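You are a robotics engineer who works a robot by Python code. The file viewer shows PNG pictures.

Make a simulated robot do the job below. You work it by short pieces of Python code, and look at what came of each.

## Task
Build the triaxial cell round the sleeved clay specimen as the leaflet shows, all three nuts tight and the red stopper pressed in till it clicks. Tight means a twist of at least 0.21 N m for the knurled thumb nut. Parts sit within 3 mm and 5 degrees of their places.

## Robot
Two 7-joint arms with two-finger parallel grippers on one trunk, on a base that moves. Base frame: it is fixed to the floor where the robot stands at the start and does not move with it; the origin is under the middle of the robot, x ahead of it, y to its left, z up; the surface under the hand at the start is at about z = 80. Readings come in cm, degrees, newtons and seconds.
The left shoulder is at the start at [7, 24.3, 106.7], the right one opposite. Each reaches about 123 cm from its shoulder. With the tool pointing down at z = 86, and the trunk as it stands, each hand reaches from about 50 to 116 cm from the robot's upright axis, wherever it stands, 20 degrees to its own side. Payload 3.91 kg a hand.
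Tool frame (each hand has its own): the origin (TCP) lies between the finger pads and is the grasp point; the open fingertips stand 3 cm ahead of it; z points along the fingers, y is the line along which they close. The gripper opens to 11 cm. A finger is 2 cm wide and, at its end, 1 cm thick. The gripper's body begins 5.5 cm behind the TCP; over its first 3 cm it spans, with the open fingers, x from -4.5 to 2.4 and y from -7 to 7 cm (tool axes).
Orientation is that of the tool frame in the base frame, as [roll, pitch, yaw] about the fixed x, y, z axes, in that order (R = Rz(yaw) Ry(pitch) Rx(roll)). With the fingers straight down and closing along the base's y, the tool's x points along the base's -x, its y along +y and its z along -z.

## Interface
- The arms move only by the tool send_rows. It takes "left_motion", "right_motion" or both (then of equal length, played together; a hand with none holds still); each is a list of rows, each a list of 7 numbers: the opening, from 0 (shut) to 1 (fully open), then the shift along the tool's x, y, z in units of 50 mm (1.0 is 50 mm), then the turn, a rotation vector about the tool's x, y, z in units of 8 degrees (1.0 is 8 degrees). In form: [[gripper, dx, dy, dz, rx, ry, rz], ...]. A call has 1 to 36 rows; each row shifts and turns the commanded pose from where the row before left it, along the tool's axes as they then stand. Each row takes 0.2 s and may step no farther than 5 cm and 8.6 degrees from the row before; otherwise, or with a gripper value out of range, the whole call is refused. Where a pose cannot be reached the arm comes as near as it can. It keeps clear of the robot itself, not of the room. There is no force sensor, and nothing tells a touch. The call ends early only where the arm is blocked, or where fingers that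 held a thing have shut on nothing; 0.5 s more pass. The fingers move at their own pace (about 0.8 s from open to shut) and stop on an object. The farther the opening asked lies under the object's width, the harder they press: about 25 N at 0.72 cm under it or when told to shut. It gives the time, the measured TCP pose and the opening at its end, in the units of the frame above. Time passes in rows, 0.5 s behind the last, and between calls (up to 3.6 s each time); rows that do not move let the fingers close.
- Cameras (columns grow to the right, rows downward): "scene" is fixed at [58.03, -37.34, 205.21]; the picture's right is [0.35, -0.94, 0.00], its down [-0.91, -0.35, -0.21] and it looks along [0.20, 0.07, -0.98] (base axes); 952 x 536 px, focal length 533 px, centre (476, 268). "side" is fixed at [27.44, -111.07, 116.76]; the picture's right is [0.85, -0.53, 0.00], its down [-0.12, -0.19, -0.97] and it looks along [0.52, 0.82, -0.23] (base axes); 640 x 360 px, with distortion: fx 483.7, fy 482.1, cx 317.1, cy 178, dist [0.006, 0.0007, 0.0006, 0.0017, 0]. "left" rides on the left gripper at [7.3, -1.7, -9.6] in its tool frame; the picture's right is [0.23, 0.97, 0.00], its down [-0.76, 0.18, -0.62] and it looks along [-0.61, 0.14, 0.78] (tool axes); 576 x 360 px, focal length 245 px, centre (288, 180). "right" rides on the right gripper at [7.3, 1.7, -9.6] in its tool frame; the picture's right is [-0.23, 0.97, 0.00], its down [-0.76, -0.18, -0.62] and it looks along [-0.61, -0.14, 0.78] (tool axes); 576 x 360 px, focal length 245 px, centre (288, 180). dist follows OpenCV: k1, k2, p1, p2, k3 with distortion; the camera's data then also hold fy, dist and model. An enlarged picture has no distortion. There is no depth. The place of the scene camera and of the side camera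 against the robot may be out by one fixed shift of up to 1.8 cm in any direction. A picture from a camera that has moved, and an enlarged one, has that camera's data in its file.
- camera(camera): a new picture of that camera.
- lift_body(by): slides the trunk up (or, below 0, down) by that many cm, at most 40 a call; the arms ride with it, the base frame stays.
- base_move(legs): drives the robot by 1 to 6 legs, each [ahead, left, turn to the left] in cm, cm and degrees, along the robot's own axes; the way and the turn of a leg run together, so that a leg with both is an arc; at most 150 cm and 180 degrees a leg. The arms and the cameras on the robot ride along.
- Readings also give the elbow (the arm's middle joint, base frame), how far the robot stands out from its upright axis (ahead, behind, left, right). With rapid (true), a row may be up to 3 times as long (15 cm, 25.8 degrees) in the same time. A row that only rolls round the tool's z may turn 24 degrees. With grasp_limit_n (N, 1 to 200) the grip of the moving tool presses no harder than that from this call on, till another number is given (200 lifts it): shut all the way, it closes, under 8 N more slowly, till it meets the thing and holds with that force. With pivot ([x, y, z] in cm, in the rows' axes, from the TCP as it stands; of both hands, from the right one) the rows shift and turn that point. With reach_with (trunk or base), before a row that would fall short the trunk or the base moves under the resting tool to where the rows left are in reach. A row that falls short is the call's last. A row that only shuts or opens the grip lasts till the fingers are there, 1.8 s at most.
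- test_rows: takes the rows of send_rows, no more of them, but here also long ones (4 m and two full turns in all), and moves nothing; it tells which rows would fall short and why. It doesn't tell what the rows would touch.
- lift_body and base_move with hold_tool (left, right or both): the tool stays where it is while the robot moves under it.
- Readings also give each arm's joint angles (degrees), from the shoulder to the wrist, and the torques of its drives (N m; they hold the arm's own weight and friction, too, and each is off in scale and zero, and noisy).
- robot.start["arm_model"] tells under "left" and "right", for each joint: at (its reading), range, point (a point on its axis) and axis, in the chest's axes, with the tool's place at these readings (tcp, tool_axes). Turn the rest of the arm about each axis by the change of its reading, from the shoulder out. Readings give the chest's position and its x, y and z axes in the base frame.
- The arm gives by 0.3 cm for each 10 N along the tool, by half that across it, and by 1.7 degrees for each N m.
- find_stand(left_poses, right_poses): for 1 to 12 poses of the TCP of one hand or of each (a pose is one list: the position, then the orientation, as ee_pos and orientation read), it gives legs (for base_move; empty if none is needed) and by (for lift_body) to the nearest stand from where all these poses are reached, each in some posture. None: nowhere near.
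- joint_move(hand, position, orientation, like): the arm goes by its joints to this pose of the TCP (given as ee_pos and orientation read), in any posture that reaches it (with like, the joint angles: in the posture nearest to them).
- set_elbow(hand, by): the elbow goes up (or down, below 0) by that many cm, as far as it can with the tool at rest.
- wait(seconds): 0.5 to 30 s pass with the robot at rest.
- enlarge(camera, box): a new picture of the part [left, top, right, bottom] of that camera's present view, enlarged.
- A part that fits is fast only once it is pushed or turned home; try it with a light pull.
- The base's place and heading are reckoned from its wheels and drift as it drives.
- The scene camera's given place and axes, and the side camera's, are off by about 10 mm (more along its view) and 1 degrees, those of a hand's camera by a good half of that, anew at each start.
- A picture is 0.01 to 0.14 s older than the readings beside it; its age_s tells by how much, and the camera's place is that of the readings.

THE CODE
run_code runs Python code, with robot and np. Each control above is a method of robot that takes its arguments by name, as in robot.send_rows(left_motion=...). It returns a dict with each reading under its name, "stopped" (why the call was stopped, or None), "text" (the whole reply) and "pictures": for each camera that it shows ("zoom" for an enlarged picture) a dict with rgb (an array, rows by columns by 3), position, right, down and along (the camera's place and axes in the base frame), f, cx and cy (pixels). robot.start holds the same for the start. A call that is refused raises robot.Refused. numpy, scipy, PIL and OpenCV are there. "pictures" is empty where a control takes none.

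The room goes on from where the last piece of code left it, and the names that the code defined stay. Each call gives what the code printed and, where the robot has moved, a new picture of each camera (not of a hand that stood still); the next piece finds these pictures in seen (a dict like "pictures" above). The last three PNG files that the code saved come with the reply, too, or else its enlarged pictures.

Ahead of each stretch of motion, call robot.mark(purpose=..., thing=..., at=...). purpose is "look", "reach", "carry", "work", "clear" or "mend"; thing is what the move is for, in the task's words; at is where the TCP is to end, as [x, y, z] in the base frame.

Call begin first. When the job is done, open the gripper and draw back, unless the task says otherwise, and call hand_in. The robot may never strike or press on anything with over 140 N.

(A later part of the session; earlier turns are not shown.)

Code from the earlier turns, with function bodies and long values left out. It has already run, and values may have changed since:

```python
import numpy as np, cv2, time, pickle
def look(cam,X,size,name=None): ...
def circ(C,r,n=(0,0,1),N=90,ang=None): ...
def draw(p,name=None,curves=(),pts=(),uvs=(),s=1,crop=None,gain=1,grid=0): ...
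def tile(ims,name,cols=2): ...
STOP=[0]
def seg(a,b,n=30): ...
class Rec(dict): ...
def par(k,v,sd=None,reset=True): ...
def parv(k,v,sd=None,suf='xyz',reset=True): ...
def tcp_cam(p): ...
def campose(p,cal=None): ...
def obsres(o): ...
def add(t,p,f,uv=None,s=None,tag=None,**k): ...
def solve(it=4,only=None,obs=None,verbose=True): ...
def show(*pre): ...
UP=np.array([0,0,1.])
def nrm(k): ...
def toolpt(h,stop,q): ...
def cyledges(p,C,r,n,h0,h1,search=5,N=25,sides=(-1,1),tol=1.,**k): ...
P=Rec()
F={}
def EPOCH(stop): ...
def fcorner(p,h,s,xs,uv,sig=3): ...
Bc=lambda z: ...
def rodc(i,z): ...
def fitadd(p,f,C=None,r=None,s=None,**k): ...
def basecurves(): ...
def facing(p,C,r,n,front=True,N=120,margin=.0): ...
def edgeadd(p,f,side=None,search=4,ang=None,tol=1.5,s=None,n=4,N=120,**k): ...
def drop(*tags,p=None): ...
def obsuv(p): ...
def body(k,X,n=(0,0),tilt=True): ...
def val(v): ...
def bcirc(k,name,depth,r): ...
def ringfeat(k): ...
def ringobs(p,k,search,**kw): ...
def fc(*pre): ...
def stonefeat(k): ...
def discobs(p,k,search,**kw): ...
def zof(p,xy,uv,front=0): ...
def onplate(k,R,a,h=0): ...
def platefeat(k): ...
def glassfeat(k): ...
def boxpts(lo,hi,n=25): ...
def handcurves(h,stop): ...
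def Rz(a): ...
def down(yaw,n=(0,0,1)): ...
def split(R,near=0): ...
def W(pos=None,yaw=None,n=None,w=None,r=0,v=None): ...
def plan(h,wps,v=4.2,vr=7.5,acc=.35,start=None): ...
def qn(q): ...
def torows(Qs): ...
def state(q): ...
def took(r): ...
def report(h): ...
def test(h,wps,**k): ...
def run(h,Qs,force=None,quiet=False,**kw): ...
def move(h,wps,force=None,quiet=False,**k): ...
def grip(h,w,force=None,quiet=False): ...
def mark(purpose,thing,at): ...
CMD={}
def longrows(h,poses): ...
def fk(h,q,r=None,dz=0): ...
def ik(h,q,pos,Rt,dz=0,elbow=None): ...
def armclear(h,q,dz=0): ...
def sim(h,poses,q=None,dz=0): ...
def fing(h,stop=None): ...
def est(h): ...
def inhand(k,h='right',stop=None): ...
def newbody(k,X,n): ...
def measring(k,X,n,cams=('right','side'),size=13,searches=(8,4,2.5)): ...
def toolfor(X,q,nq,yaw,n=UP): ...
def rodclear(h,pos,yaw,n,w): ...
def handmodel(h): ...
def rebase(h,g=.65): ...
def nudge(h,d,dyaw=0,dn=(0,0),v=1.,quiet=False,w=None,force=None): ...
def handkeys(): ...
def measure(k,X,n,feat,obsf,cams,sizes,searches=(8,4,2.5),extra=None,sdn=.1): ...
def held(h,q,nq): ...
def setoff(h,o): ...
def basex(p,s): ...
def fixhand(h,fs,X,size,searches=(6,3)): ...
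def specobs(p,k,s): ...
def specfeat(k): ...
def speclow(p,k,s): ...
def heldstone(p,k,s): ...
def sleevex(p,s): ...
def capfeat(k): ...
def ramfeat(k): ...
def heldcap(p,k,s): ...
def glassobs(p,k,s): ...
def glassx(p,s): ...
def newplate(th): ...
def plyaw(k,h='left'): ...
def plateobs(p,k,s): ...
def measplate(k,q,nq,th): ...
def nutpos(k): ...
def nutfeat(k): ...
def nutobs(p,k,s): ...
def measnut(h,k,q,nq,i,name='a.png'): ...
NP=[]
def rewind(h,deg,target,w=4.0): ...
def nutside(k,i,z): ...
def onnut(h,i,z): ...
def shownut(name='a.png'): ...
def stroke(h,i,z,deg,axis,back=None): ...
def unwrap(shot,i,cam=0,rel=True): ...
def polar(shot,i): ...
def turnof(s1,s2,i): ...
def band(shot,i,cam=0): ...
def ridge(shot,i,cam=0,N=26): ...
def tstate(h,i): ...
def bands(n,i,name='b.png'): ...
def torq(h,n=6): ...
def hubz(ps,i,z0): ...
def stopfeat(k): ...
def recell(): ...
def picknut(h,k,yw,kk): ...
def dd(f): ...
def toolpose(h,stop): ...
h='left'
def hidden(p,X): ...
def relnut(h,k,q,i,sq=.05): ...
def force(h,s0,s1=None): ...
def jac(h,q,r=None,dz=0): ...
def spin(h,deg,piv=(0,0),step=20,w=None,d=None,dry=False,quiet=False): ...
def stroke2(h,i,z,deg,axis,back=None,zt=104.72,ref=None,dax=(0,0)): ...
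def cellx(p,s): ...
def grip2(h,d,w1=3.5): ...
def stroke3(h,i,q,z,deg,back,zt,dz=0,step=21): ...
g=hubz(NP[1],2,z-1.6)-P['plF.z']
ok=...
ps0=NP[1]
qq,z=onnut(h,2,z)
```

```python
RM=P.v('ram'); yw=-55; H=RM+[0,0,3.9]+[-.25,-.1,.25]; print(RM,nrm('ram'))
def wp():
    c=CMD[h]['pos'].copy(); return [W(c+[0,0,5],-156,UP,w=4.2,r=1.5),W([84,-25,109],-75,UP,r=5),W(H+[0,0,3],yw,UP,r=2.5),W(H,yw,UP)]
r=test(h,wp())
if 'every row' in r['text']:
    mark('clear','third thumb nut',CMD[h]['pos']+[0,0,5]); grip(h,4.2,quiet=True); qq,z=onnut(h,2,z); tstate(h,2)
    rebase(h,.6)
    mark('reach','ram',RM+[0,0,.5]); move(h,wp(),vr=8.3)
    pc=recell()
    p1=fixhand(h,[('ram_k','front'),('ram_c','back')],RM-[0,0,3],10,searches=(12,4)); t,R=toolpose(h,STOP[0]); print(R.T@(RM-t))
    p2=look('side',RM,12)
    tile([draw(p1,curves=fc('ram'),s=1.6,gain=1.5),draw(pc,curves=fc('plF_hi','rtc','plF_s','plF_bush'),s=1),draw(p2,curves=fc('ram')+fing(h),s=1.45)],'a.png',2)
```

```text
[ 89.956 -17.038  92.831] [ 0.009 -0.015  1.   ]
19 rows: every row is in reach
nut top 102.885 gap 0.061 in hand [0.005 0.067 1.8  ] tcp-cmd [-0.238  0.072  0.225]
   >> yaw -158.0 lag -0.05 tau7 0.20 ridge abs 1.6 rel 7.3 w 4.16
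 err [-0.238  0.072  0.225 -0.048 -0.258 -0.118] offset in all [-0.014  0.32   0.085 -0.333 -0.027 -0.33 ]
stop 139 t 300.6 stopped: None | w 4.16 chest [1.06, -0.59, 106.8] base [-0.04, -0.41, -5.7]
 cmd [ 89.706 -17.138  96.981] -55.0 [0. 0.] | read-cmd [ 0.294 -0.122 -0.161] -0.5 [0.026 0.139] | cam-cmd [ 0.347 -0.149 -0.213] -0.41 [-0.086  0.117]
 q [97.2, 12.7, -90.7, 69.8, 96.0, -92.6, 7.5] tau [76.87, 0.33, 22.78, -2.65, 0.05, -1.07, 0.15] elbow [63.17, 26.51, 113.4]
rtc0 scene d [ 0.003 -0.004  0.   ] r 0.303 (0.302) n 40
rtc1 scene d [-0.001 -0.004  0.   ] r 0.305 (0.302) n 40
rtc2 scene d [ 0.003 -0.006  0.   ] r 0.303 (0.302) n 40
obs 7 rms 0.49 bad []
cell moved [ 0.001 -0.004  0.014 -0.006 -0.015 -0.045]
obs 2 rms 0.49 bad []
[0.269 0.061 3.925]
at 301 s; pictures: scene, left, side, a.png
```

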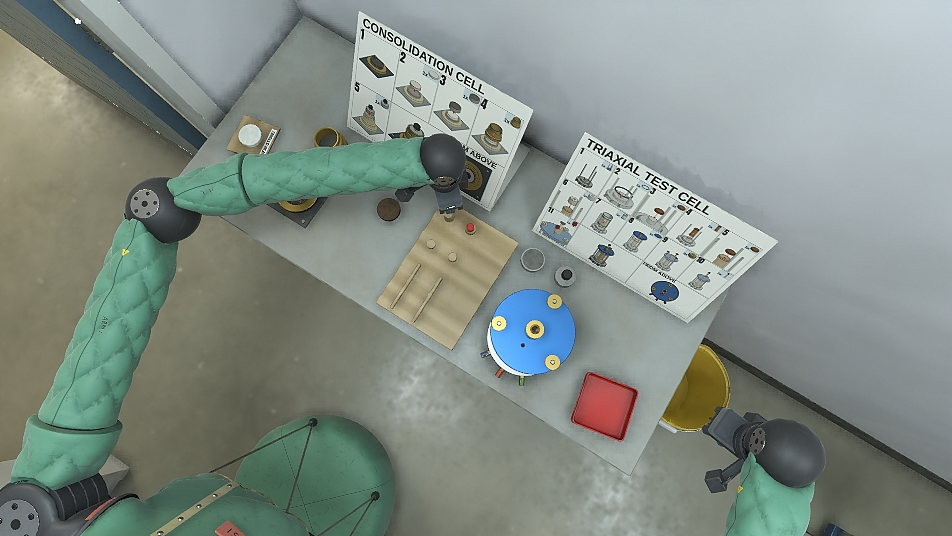

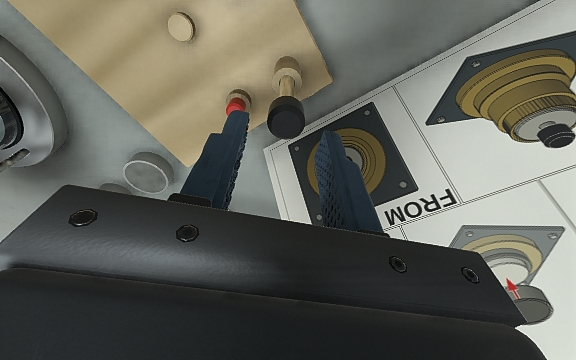

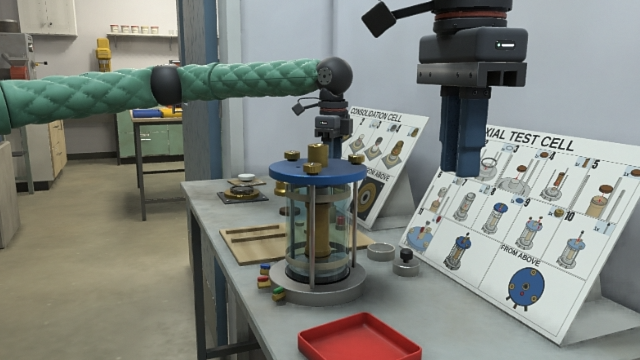

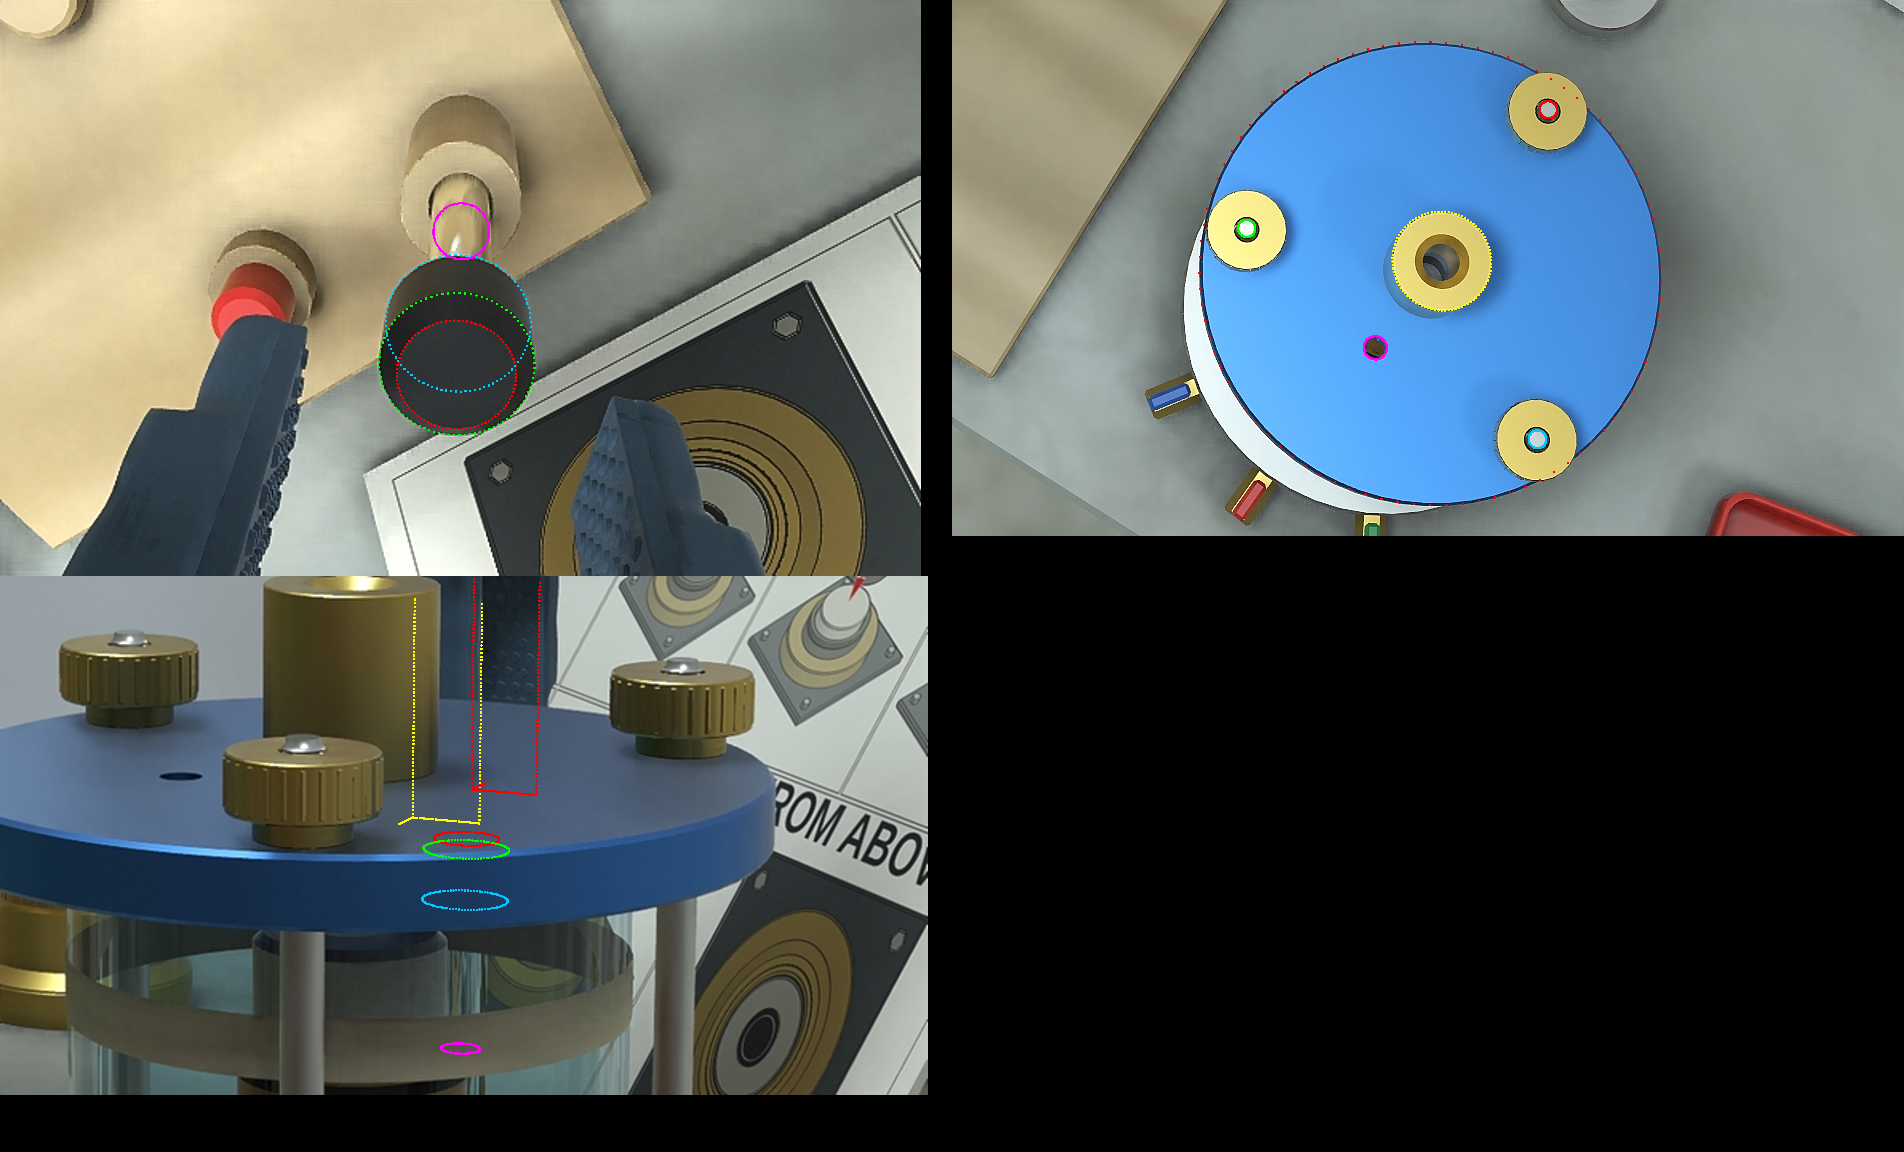

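```python
rebase(h,.8); nr=nrm('ram')
move(h,[W(RM+nr*.45,yw,nr)],v=1.5)
p1=fixhand(h,[('ram_k','front'),('ram_c','back')],RM-[0,0,2],8,searches=(14,4)); t,R=toolpose(h,STOP[0]); q=R.T@(RM-t); print(q,R.T@nr)
if abs(q[0])<.3 and abs(q[1])<.2:
    grip(h,0,force=25)
p2=look(h,RM-[0,0,2],8)
tile([draw(p1,curves=fc('ram'),s=1.6,gain=1.5),draw(p2,curves=fc('ram'),s=1.6,gain=1.5)],'a.png',2)
```

```text
err [ 0.348 -0.15  -0.224 -0.406 -0.079  0.094] offset in all [ 0.264  0.2   -0.094 -0.658 -0.09  -0.255]
stop 140 t 302.0 stopped: None | w 4.16 chest [1.07, -0.61, 106.78] base [-0.04, -0.41, -5.7]
 cmd [ 89.96  -17.045  93.281] -55.0 [ 0.502 -0.862] | read-cmd [-0.05   0.065  0.039] -0.2 [ 0.044 -0.098] | cam-cmd [-0.009 -0.15   0.167] -0.26 [-0.086 -0.195]
 q [95.3, 12.6, -91.4, 70.2, 94.6, -92.1, 8.1] tau [81.62, 0.22, 25.62, -1.3, 0.42, -1.09, 0.0] elbow [63.34, 26.44, 111.64]
obs 2 rms 0.46 bad []
[0.053 0.125 0.51 ] [ 0.002  0.003 -1.   ]
stop 141 t 303.0 stopped: None | w 2.31 chest [1.07, -0.6, 106.78] base [-0.04, -0.42, -5.7]
 cmd [ 89.96  -17.045  93.281] -55.0 [ 0.502 -0.862] | read-cmd [-0.04   0.095 -0.001] 0.2 [-0.007 -0.013] | cam-cmd [-0.084  0.038  0.058] 0.19 [ 0.003 -0.095]
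 q [95.2, 12.7, -91.3, 70.2, 94.6, -92.1, 8.5] tau [80.34, -0.42, 24.14, -1.28, 0.09, -1.19, 0.28] elbow [63.1, 26.12, 111.69]
at 303 s; pictures: scene, left, side, a.png
```

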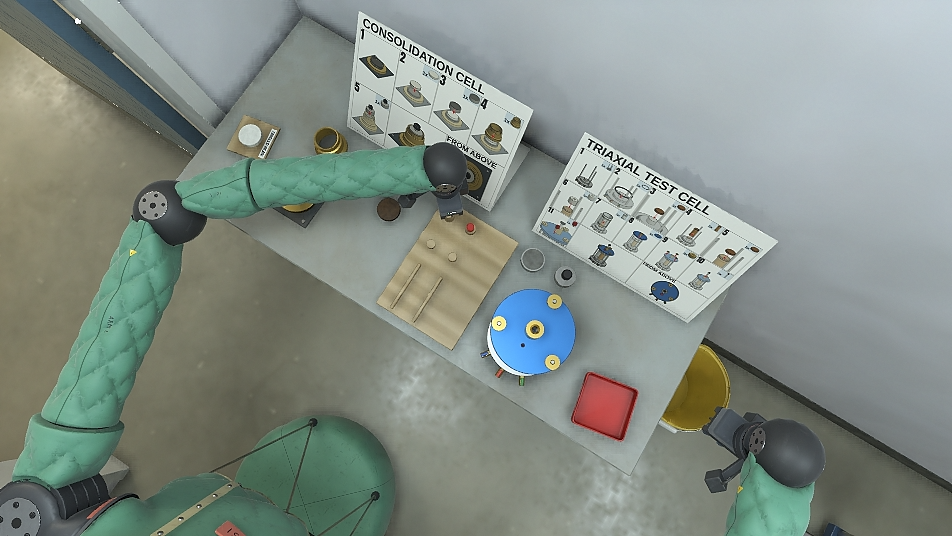

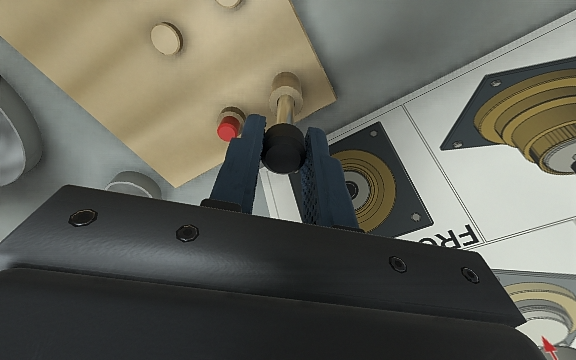

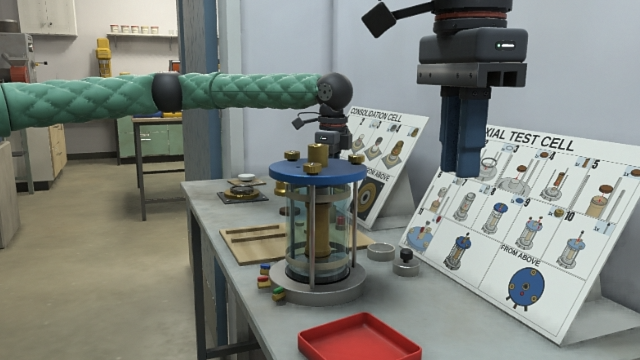

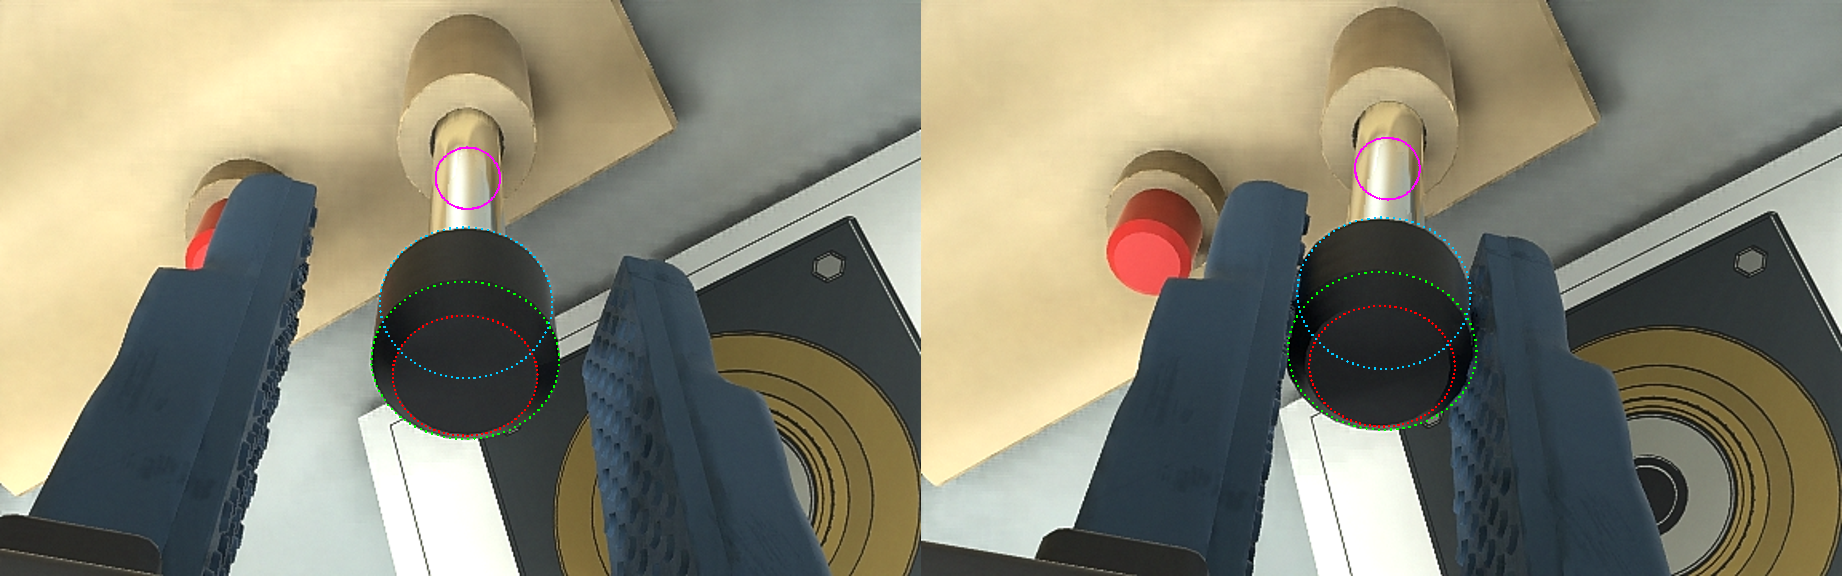

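```python
BU=F['plF_bush']()[0]; print(BU); yw=-45; c=CMD[h]['pos'].copy()
T=BU+[0,0,13.75]+[.3,-.12,-.2]
wps=[W(c+nr*6,-55,nr,r=1,v=2),W([87,-21,120.3],-50,UP,r=9),W(T+[0,0,2],yw,UP,r=1.8),W(T,yw,UP)]
r=test(h,wps)
if 'every row' in r['text']:
    mark('carry','ram',BU+[0,0,5.5]); move(h,wps)
    X,n=held(h,np.array([.03,0,.47]),np.array([0,0,-1.])); k='ramH'; parv(k,X,.2); par(k+'.nx',n[0],.03); par(k+'.ny',n[1],.03); ramfeat(k)
    p1=look(h,BU+[0,0,2],9); p2=look('side',BU+[0,0,6.5],17); p3=look('side',BU+[0,0,1],6)
    tile([draw(p1,curves=fc(k,'plF_bush','plF_cs'),s=1.6,gain=1.2),draw(p2,curves=fc(k,'plF_bush'),s=1.45),draw(p3,s=1.45)],'a.png',2)
```

```text
[ 69.311 -43.669 104.792]
18 rows: every row is in reach
stop 142 t 307.6 stopped: None | w 2.31 chest [0.87, -0.87, 106.46] base [-0.05, -0.42, -5.7]
 cmd [ 69.611 -43.789 118.342] -45.0 [0. 0.] | read-cmd [0.029 0.169 0.058] -0.2 [0. 0.] | cam-cmd [0.006 0.131 0.185] -0.09 [ 0.1   -0.025]
 q [111.9, -11.3, -83.5, 59.1, 107.4, -102.0, 34.2] tau [68.42, 11.99, 24.1, -5.54, 0.43, -1.23, 0.17] elbow [56.05, 4.33, 126.4]
at 308 s; pictures: scene, left, side, a.png
```

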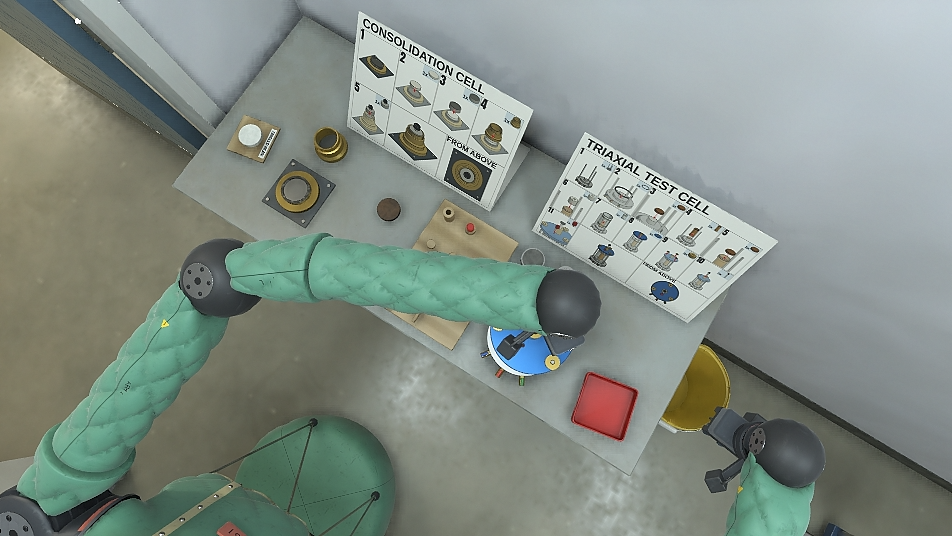

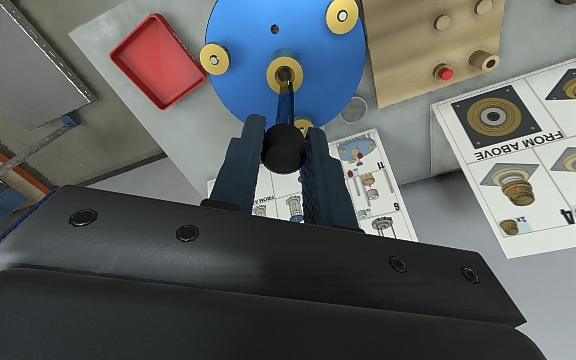

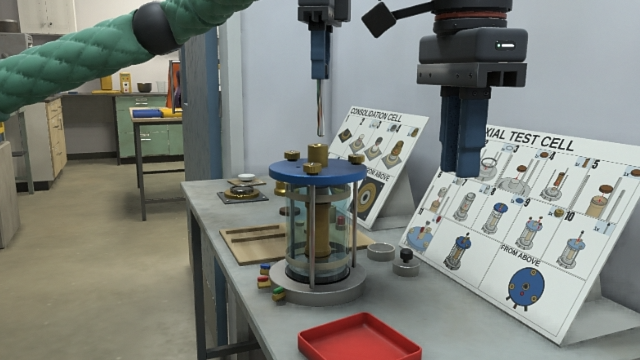

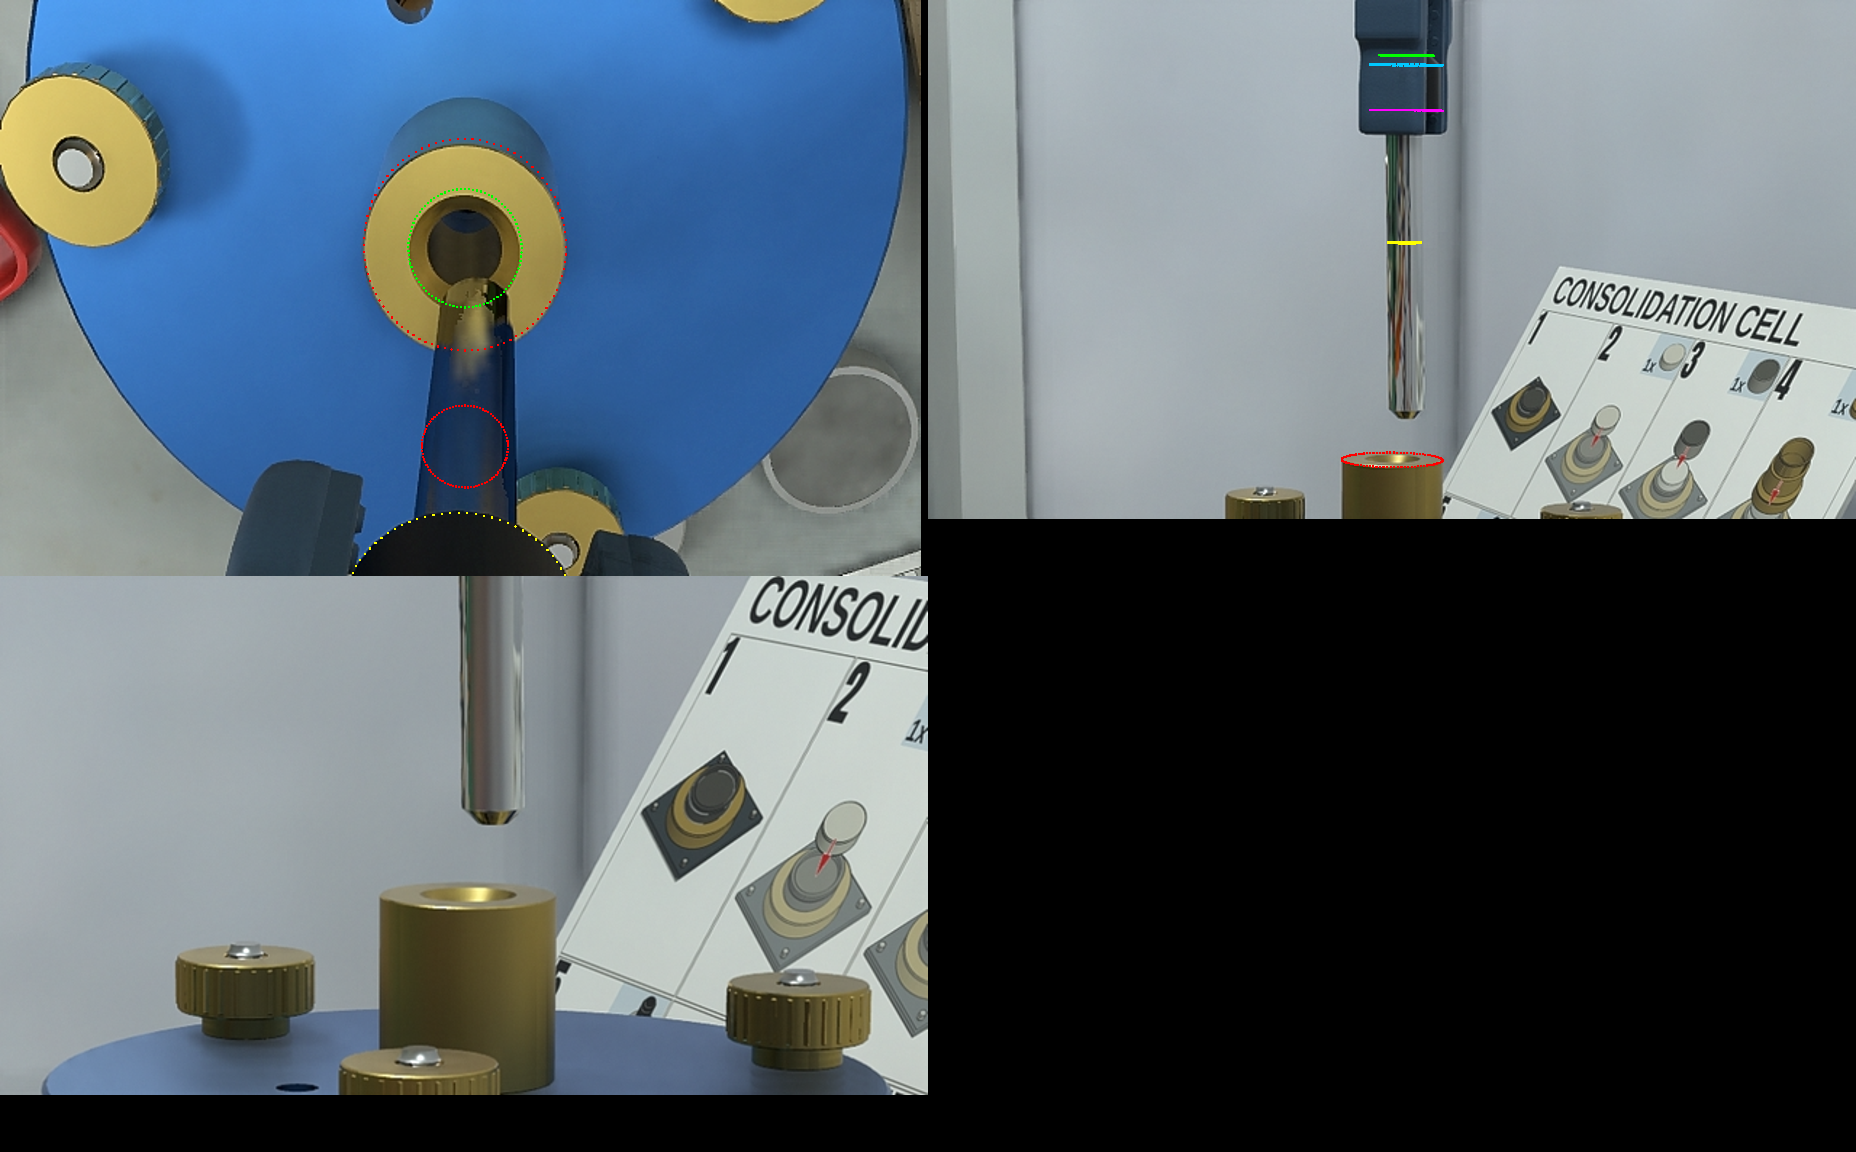

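```python
par('R.rs',.6,.03)
def measram(k,q,nq,L=11.8):
    X,n=held(h,q,nq); parv(k,X,.2); par(k+'.nx',n[0],.03); par(k+'.ny',n[1],.03); ramfeat(k); bcirc(k,'_tip',L-.3,'R.rs')
    p0=look(h,BU,16)
    for s in (8,3):
        drop('',p=[p0]); edgeadd(p0,'plF_bush',None,s); edgeadd(p0,'plF_hi','back',s,minc=6); edgeadd(p0,'plF_s',None,s,N=40)
        if s<8: edgeadd(p0,'rtc1',None,2,pol=-1,N=40); edgeadd(p0,'rtc2',None,2,pol=-1,N=40)
        solve(only=handkeys(),verbose=s==3)
    p1=look(h,X-n*4,9); p2=look('side',X-n*7.5,10); lo=min(L-.5,X[2]-BU[2]-.4)
    for s in (10,4,2.5):
        drop('',p=[p1,p2]); C,n=P.v(k),nrm(k)
        edgeadd(p1,k+'_k','front',s); edgeadd(p1,k+'_c','back',s); add('cyl',p1,k+'_ax',cyledges(p1,C,P['R.rs'],n,-lo,-5,s),.5)
        add('cyl',p2,k+'_ax',cyledges(p2,C,P['R.rs'],n,-lo,-3,min(s,6),minc=2),.4); solve(only=[k+'.','R.rs'],verbose=s<3)
    tip=P.v(k)-nrm(k)*L; print('tip-bush',tip-BU,'knob-bush',P.v(k)-BU,'tilt',np.degrees(nrm(k)[:2]),'r',P['R.rs'],inhand(k,h))
    sd=[seg(P.v(k)+e*P['R.rs'],tip+e*P['R.rs'],30) for e in (np.array([.849,-.528,0]),-np.array([.849,-.528,0]))]
    tile([draw(p1,curves=fc(k,'plF_bush','plF_cs'),s=1.6,gain=1.2),draw(p2,curves=fc(k,'plF_bush')+sd,s=2.6,crop=(200,0,440,360))],'a.png',2); drop('',p=[p0,p1,p2]); return tip
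tip=measram('ramH',np.array([.03,0,.47]),np.array([0.008,-0.01,-1.]))
```

```text
obs 5 rms 0.62 bad []
obs 5 rms 1.05 bad [('ram_ax', 'side', 35, np.float64(1.9))]
tip-bush [ 0.489 -0.036  1.418] knob-bush [ 0.273 -0.033 13.216] tilt [-1.051  0.018] r 0.5883786139508537 (array([ 0.067, -0.014,  0.485]), array([ 0.015, -0.013, -1.   ]))
at 308 s; pictures: a.png
```

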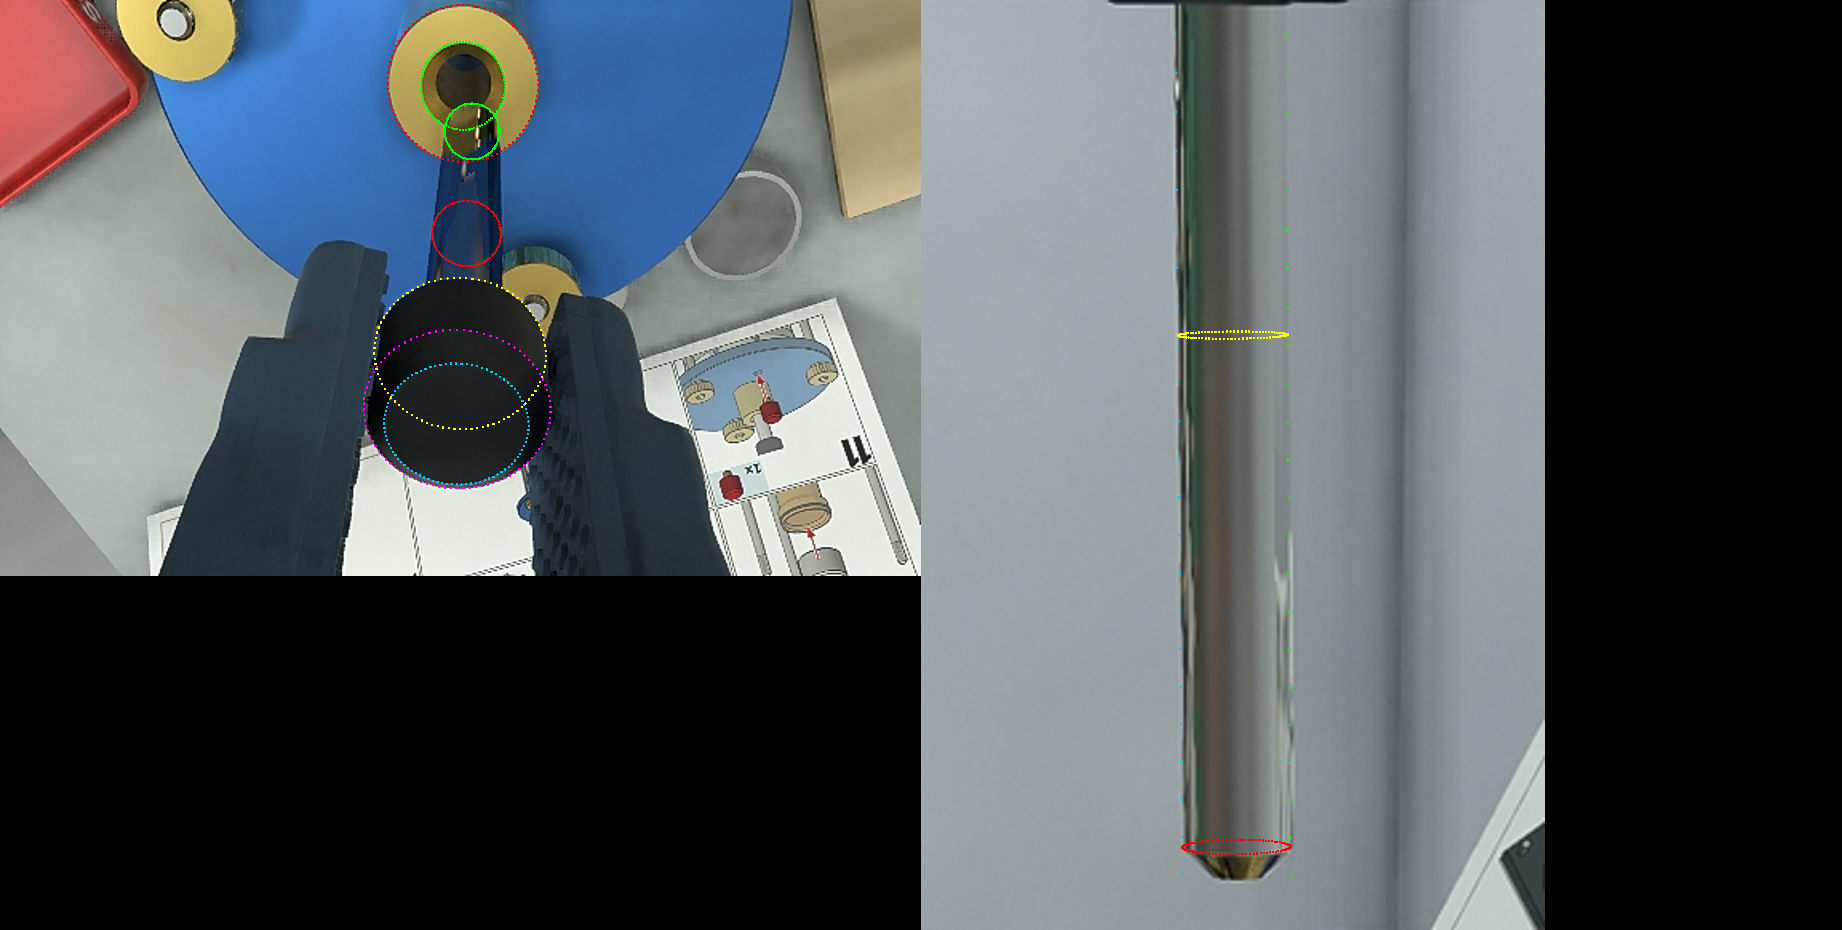

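```python
qr,nqr=inhand('ramH',h)
c=CMD[h]['pos'].copy(); nt=qn(np.r_[0,0,0,0,1.08,-.03])
move(h,[W(c+[-.26,.04,-.8],yw,nt,r=.3),W(c+[-.26,.04,-1.5],yw,nt)],v=.6,acc=.6)
tip=measram('ramI',qr,nqr); force(h,[142])
```

```text
stop 143 t 309.0 stopped: None | w 2.31 chest [0.86, -0.86, 106.46] base [-0.04, -0.41, -5.7]
 cmd [ 69.351 -43.749 116.842] -45.0 [ 1.08 -0.03] | read-cmd [0.049 0.009 0.058] 0.0 [-0.09   0.313] | cam-cmd [ 0.012 -0.093  0.115] 0.02 [-0.198  0.223]
 q [110.8, -10.9, -83.4, 60.3, 107.3, -101.4, 35.1] tau [68.5, 12.32, 21.05, -4.95, 0.19, -1.07, -0.02] elbow [56.79, 5.01, 125.53]
obs 5 rms 0.68 bad []
obs 5 rms 1.25 bad [('ramI_ax', 'left', 574, np.float64(1.9))]
tip-bush [-0.037 -0.17  -0.089] knob-bush [-0.045 -0.09  11.711] tilt [-0.036  0.39 ] r 0.5793289651254813 (array([ 0.064, -0.005,  0.493]), array([ 0.015, -0.008, -1.   ]))
force on hand [-1.2  0.4  3.3] dtau [ 0.08  0.33 -3.05  0.59 -0.24  0.16 -0.19]
at 309 s; pictures: scene, left, side, a.png
```

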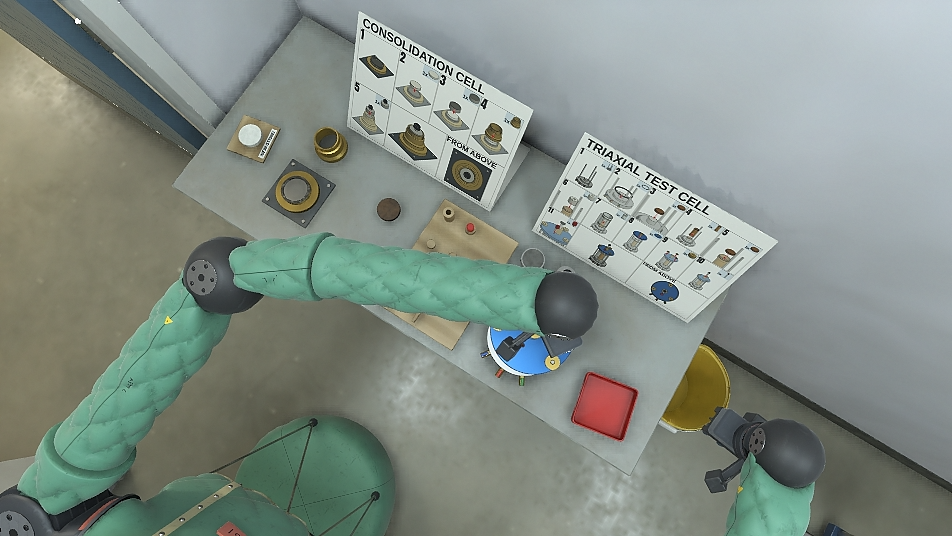

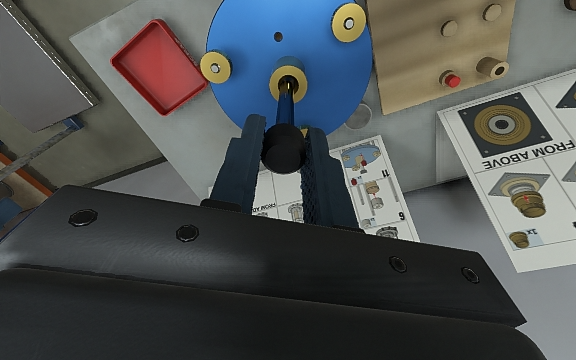

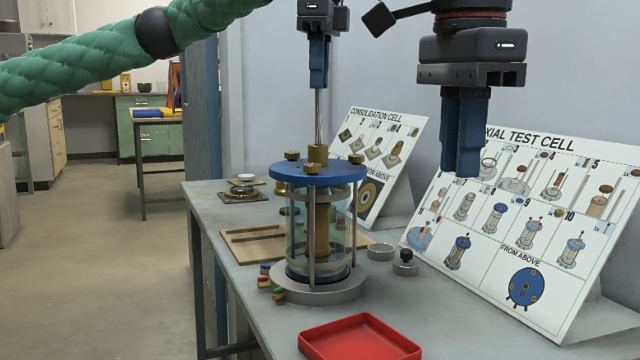

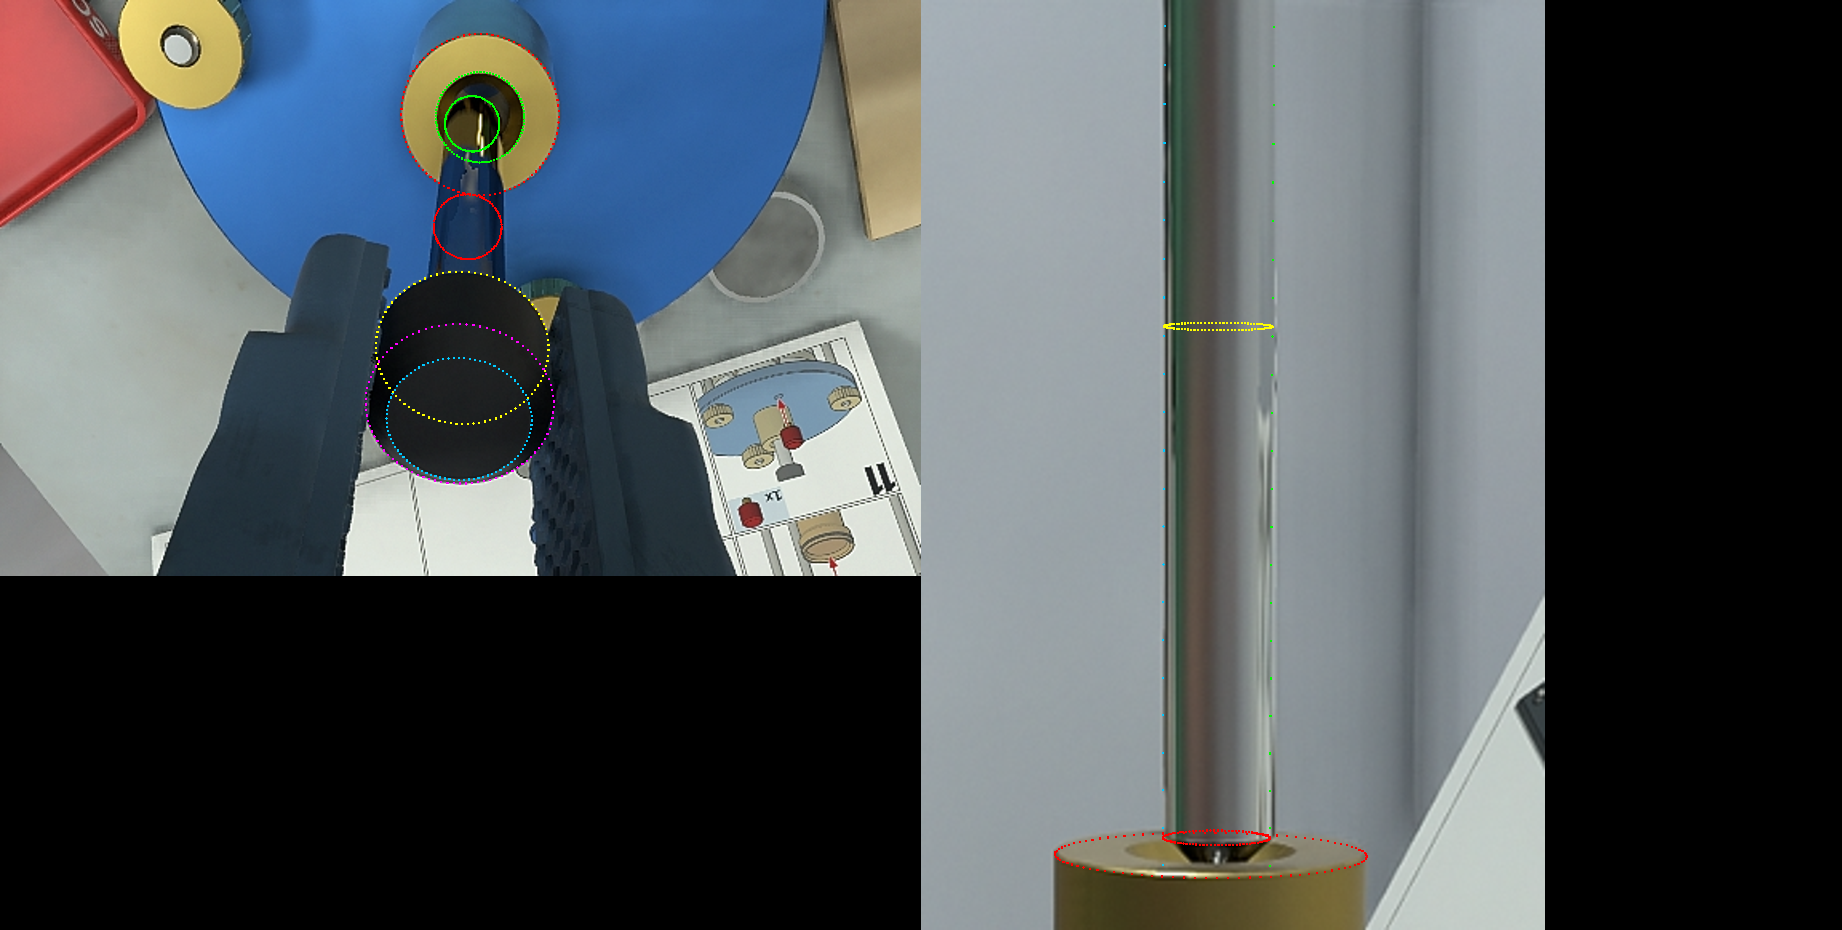

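```python
c=CMD[h]['pos'].copy(); nt=qn(np.r_[0,0,0,0,1.15,-.33])
move(h,[W(c+[.03,.08,-.25],yw,nt,r=.1,v=.4),W(c+[.03,.08,-1.5],yw,nt,v=.6),W(c+[.03,.08,-6.55],yw,nt)],v=1.0,acc=.5)
force(h,[142,143]); X,n=held(h,qr,nqr); print(X,X-n*11.82)
p1=look('side',np.r_[BU[:2],98.5],7); p2=look(h,X-[0,0,3],9)
tile([draw(p1,s=1.5,gain=1.8),draw(p2,s=1.5,curves=[circ(X-n*.3,1.18,n)])],'a.png',2)
print([(k,round(P[k],2)) for k in P if k.startswith(('C.','cap'))][:60])
```

```text
stop 144 t 311.4 stopped: None | w 2.29 chest [0.84, -0.84, 106.43] base [-0.05, -0.42, -5.7]
 cmd [ 69.381 -43.669 110.292] -45.0 [ 1.15 -0.33] | read-cmd [-0.081  0.189  0.058] 0.01 [-0.019  0.047] | cam-cmd [-0.058  0.08   0.039] 0.01 [-0.04   0.081]
 q [107.0, -9.7, -85.7, 64.8, 105.4, -98.1, 37.0] tau [71.28, 12.73, 22.77, -6.58, 0.34, -1.37, 0.23] elbow [58.4, 5.78, 122.13]
force on hand [-0.3 -1.1 -2.8] dtau [ 2.82  0.57  0.19 -1.34  0.03 -0.22  0.16]
[ 69.314 -43.647 109.857] [ 69.324 -43.612  98.037]
[('cap.x', np.float64(85.08)), ('cap.y', np.float64(-16.31)), ('cap.z', np.float64(83.83)), ('cap.nx', np.float64(0.0)), ('cap.ny', np.float64(-0.0)), ('C.d', np.float64(0.64)), ('C.r', np.float64(1.9)), ('C.h', np.float64(2.67)), ('C.rt', 1.7)]
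at 311 s; pictures: scene, left, side, a.png
```

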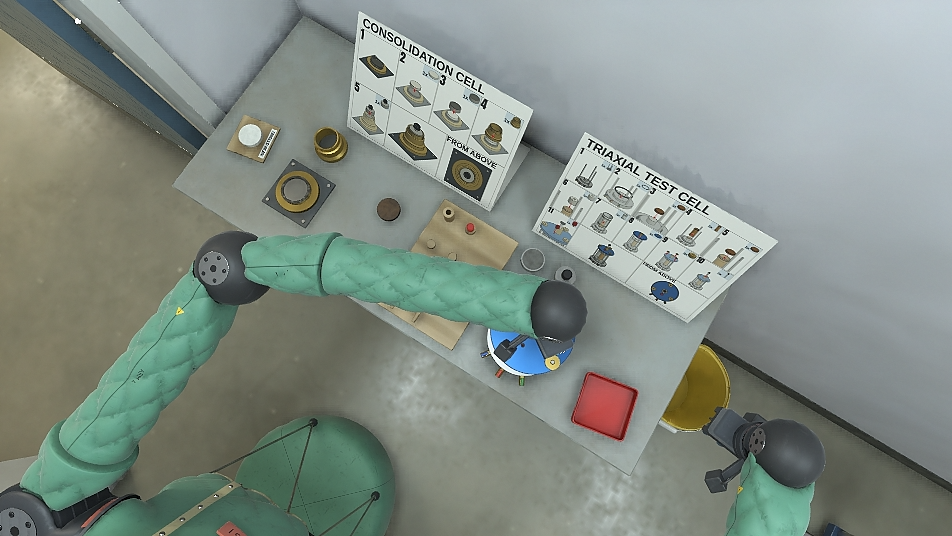

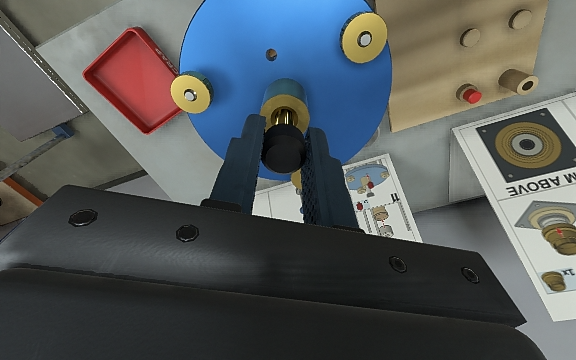

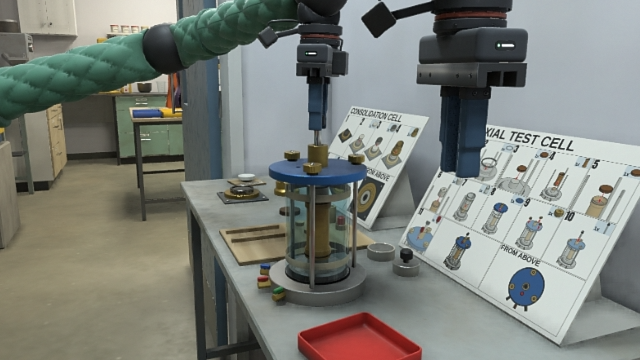

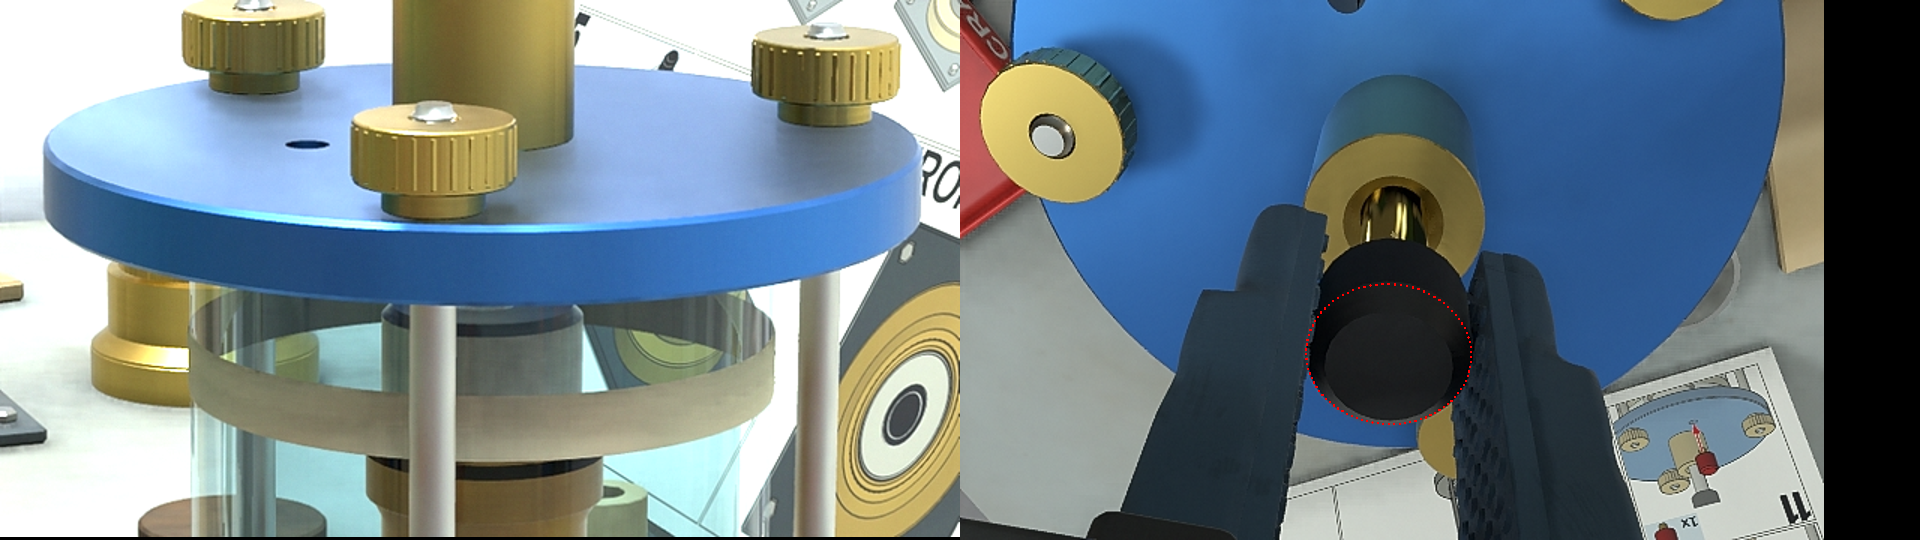

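```python
nudge(h,[0,0,-.32],v=.3); force(h,[144]); X,n=held(h,qr,nqr); print(X)
mark('clear','ram',CMD[h]['pos']+[0,0,5]); grip(h,3.8)
k='ramF'; parv(k,np.r_[BU[:2],X[2]],.05); par(k+'.z',X[2]-.1,.5); par(k+'.nx',0,.005); par(k+'.ny',0,.005); ramfeat(k)
p0=look(h,BU,14)
for s in (8,3):
    drop('',p=[p0]); edgeadd(p0,'plF_hi','back',s,minc=6); edgeadd(p0,'plF_s',None,s,N=40); edgeadd(p0,'plF_bush','front',s)
    if s<8: edgeadd(p0,'rtc1',None,2,pol=-1,N=40); edgeadd(p0,'rtc2',None,2,pol=-1,N=40)
    solve(only=handkeys(),verbose=s==3)
p2=look(h,X-[0,0,1],7)
for s in (14,4):
    drop('',p=[p2]); edgeadd(p2,k+'_k','front',s); edgeadd(p2,k+'_c','back',s); solve(only=[k+'.'])
drop('',p=[p0,p2]); show(k); p1=look('side',X-[0,0,2],8)
tile([draw(p1,s=1.5,gain=1.5,curves=fc(k)),draw(p2,s=1.5,curves=fc(k))],'a.png',2)
```

```text
stop 145 t 312.1 stopped: None | w 2.29 chest [0.8, -0.8, 106.45] base [-0.04, -0.41, -5.7]
 cmd [ 69.381 -43.669 109.972] -45.0 [ 1.15 -0.33] | read-cmd [-0.081  0.069  0.308] 0.0 [-0.089 -0.023] | cam-cmd [-0.005  0.104  0.398] 0.11 [-0.017 -0.055]
 q [107.0, -9.8, -85.8, 64.6, 105.3, -98.2, 37.0] tau [64.55, 7.18, 21.39, -4.21, 0.19, -1.29, 0.02] elbow [58.26, 5.25, 121.99]
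force on hand [1.4 1.7 8.2] dtau [-6.73 -5.55 -1.38  2.37 -0.15  0.08 -0.21]
[ 69.34  -43.694 109.841]
stop 146 t 313.0 stopped: None | w 3.82 chest [0.83, -0.82, 106.43] base [-0.04, -0.42, -5.7]
 cmd [ 69.381 -43.669 109.972] -45.0 [ 1.15 -0.33] | read-cmd [-0.091  0.099  0.068] 0.0 [-0.16  -0.094] | cam-cmd [-0.143  0.041  0.086] 0.0 [-0.071 -0.166]
 q [106.9, -9.8, -85.8, 64.9, 105.2, -98.2, 37.1] tau [71.57, 10.34, 24.08, -4.84, 0.44, -1.18, 0.25] elbow [58.24, 5.55, 121.97]
obs 5 rms 0.61 bad []
obs 2 rms 0.43 bad []
obs 2 rms 0.49 bad []
ramF.x=69.308(0.018) ramF.y=-43.651(0.013) ramF.z=109.852(0.032) ramF.nx=0.000(0.005) ramF.ny=0.000(0.005)
at 313 s; pictures: scene, left, side, a.png
```

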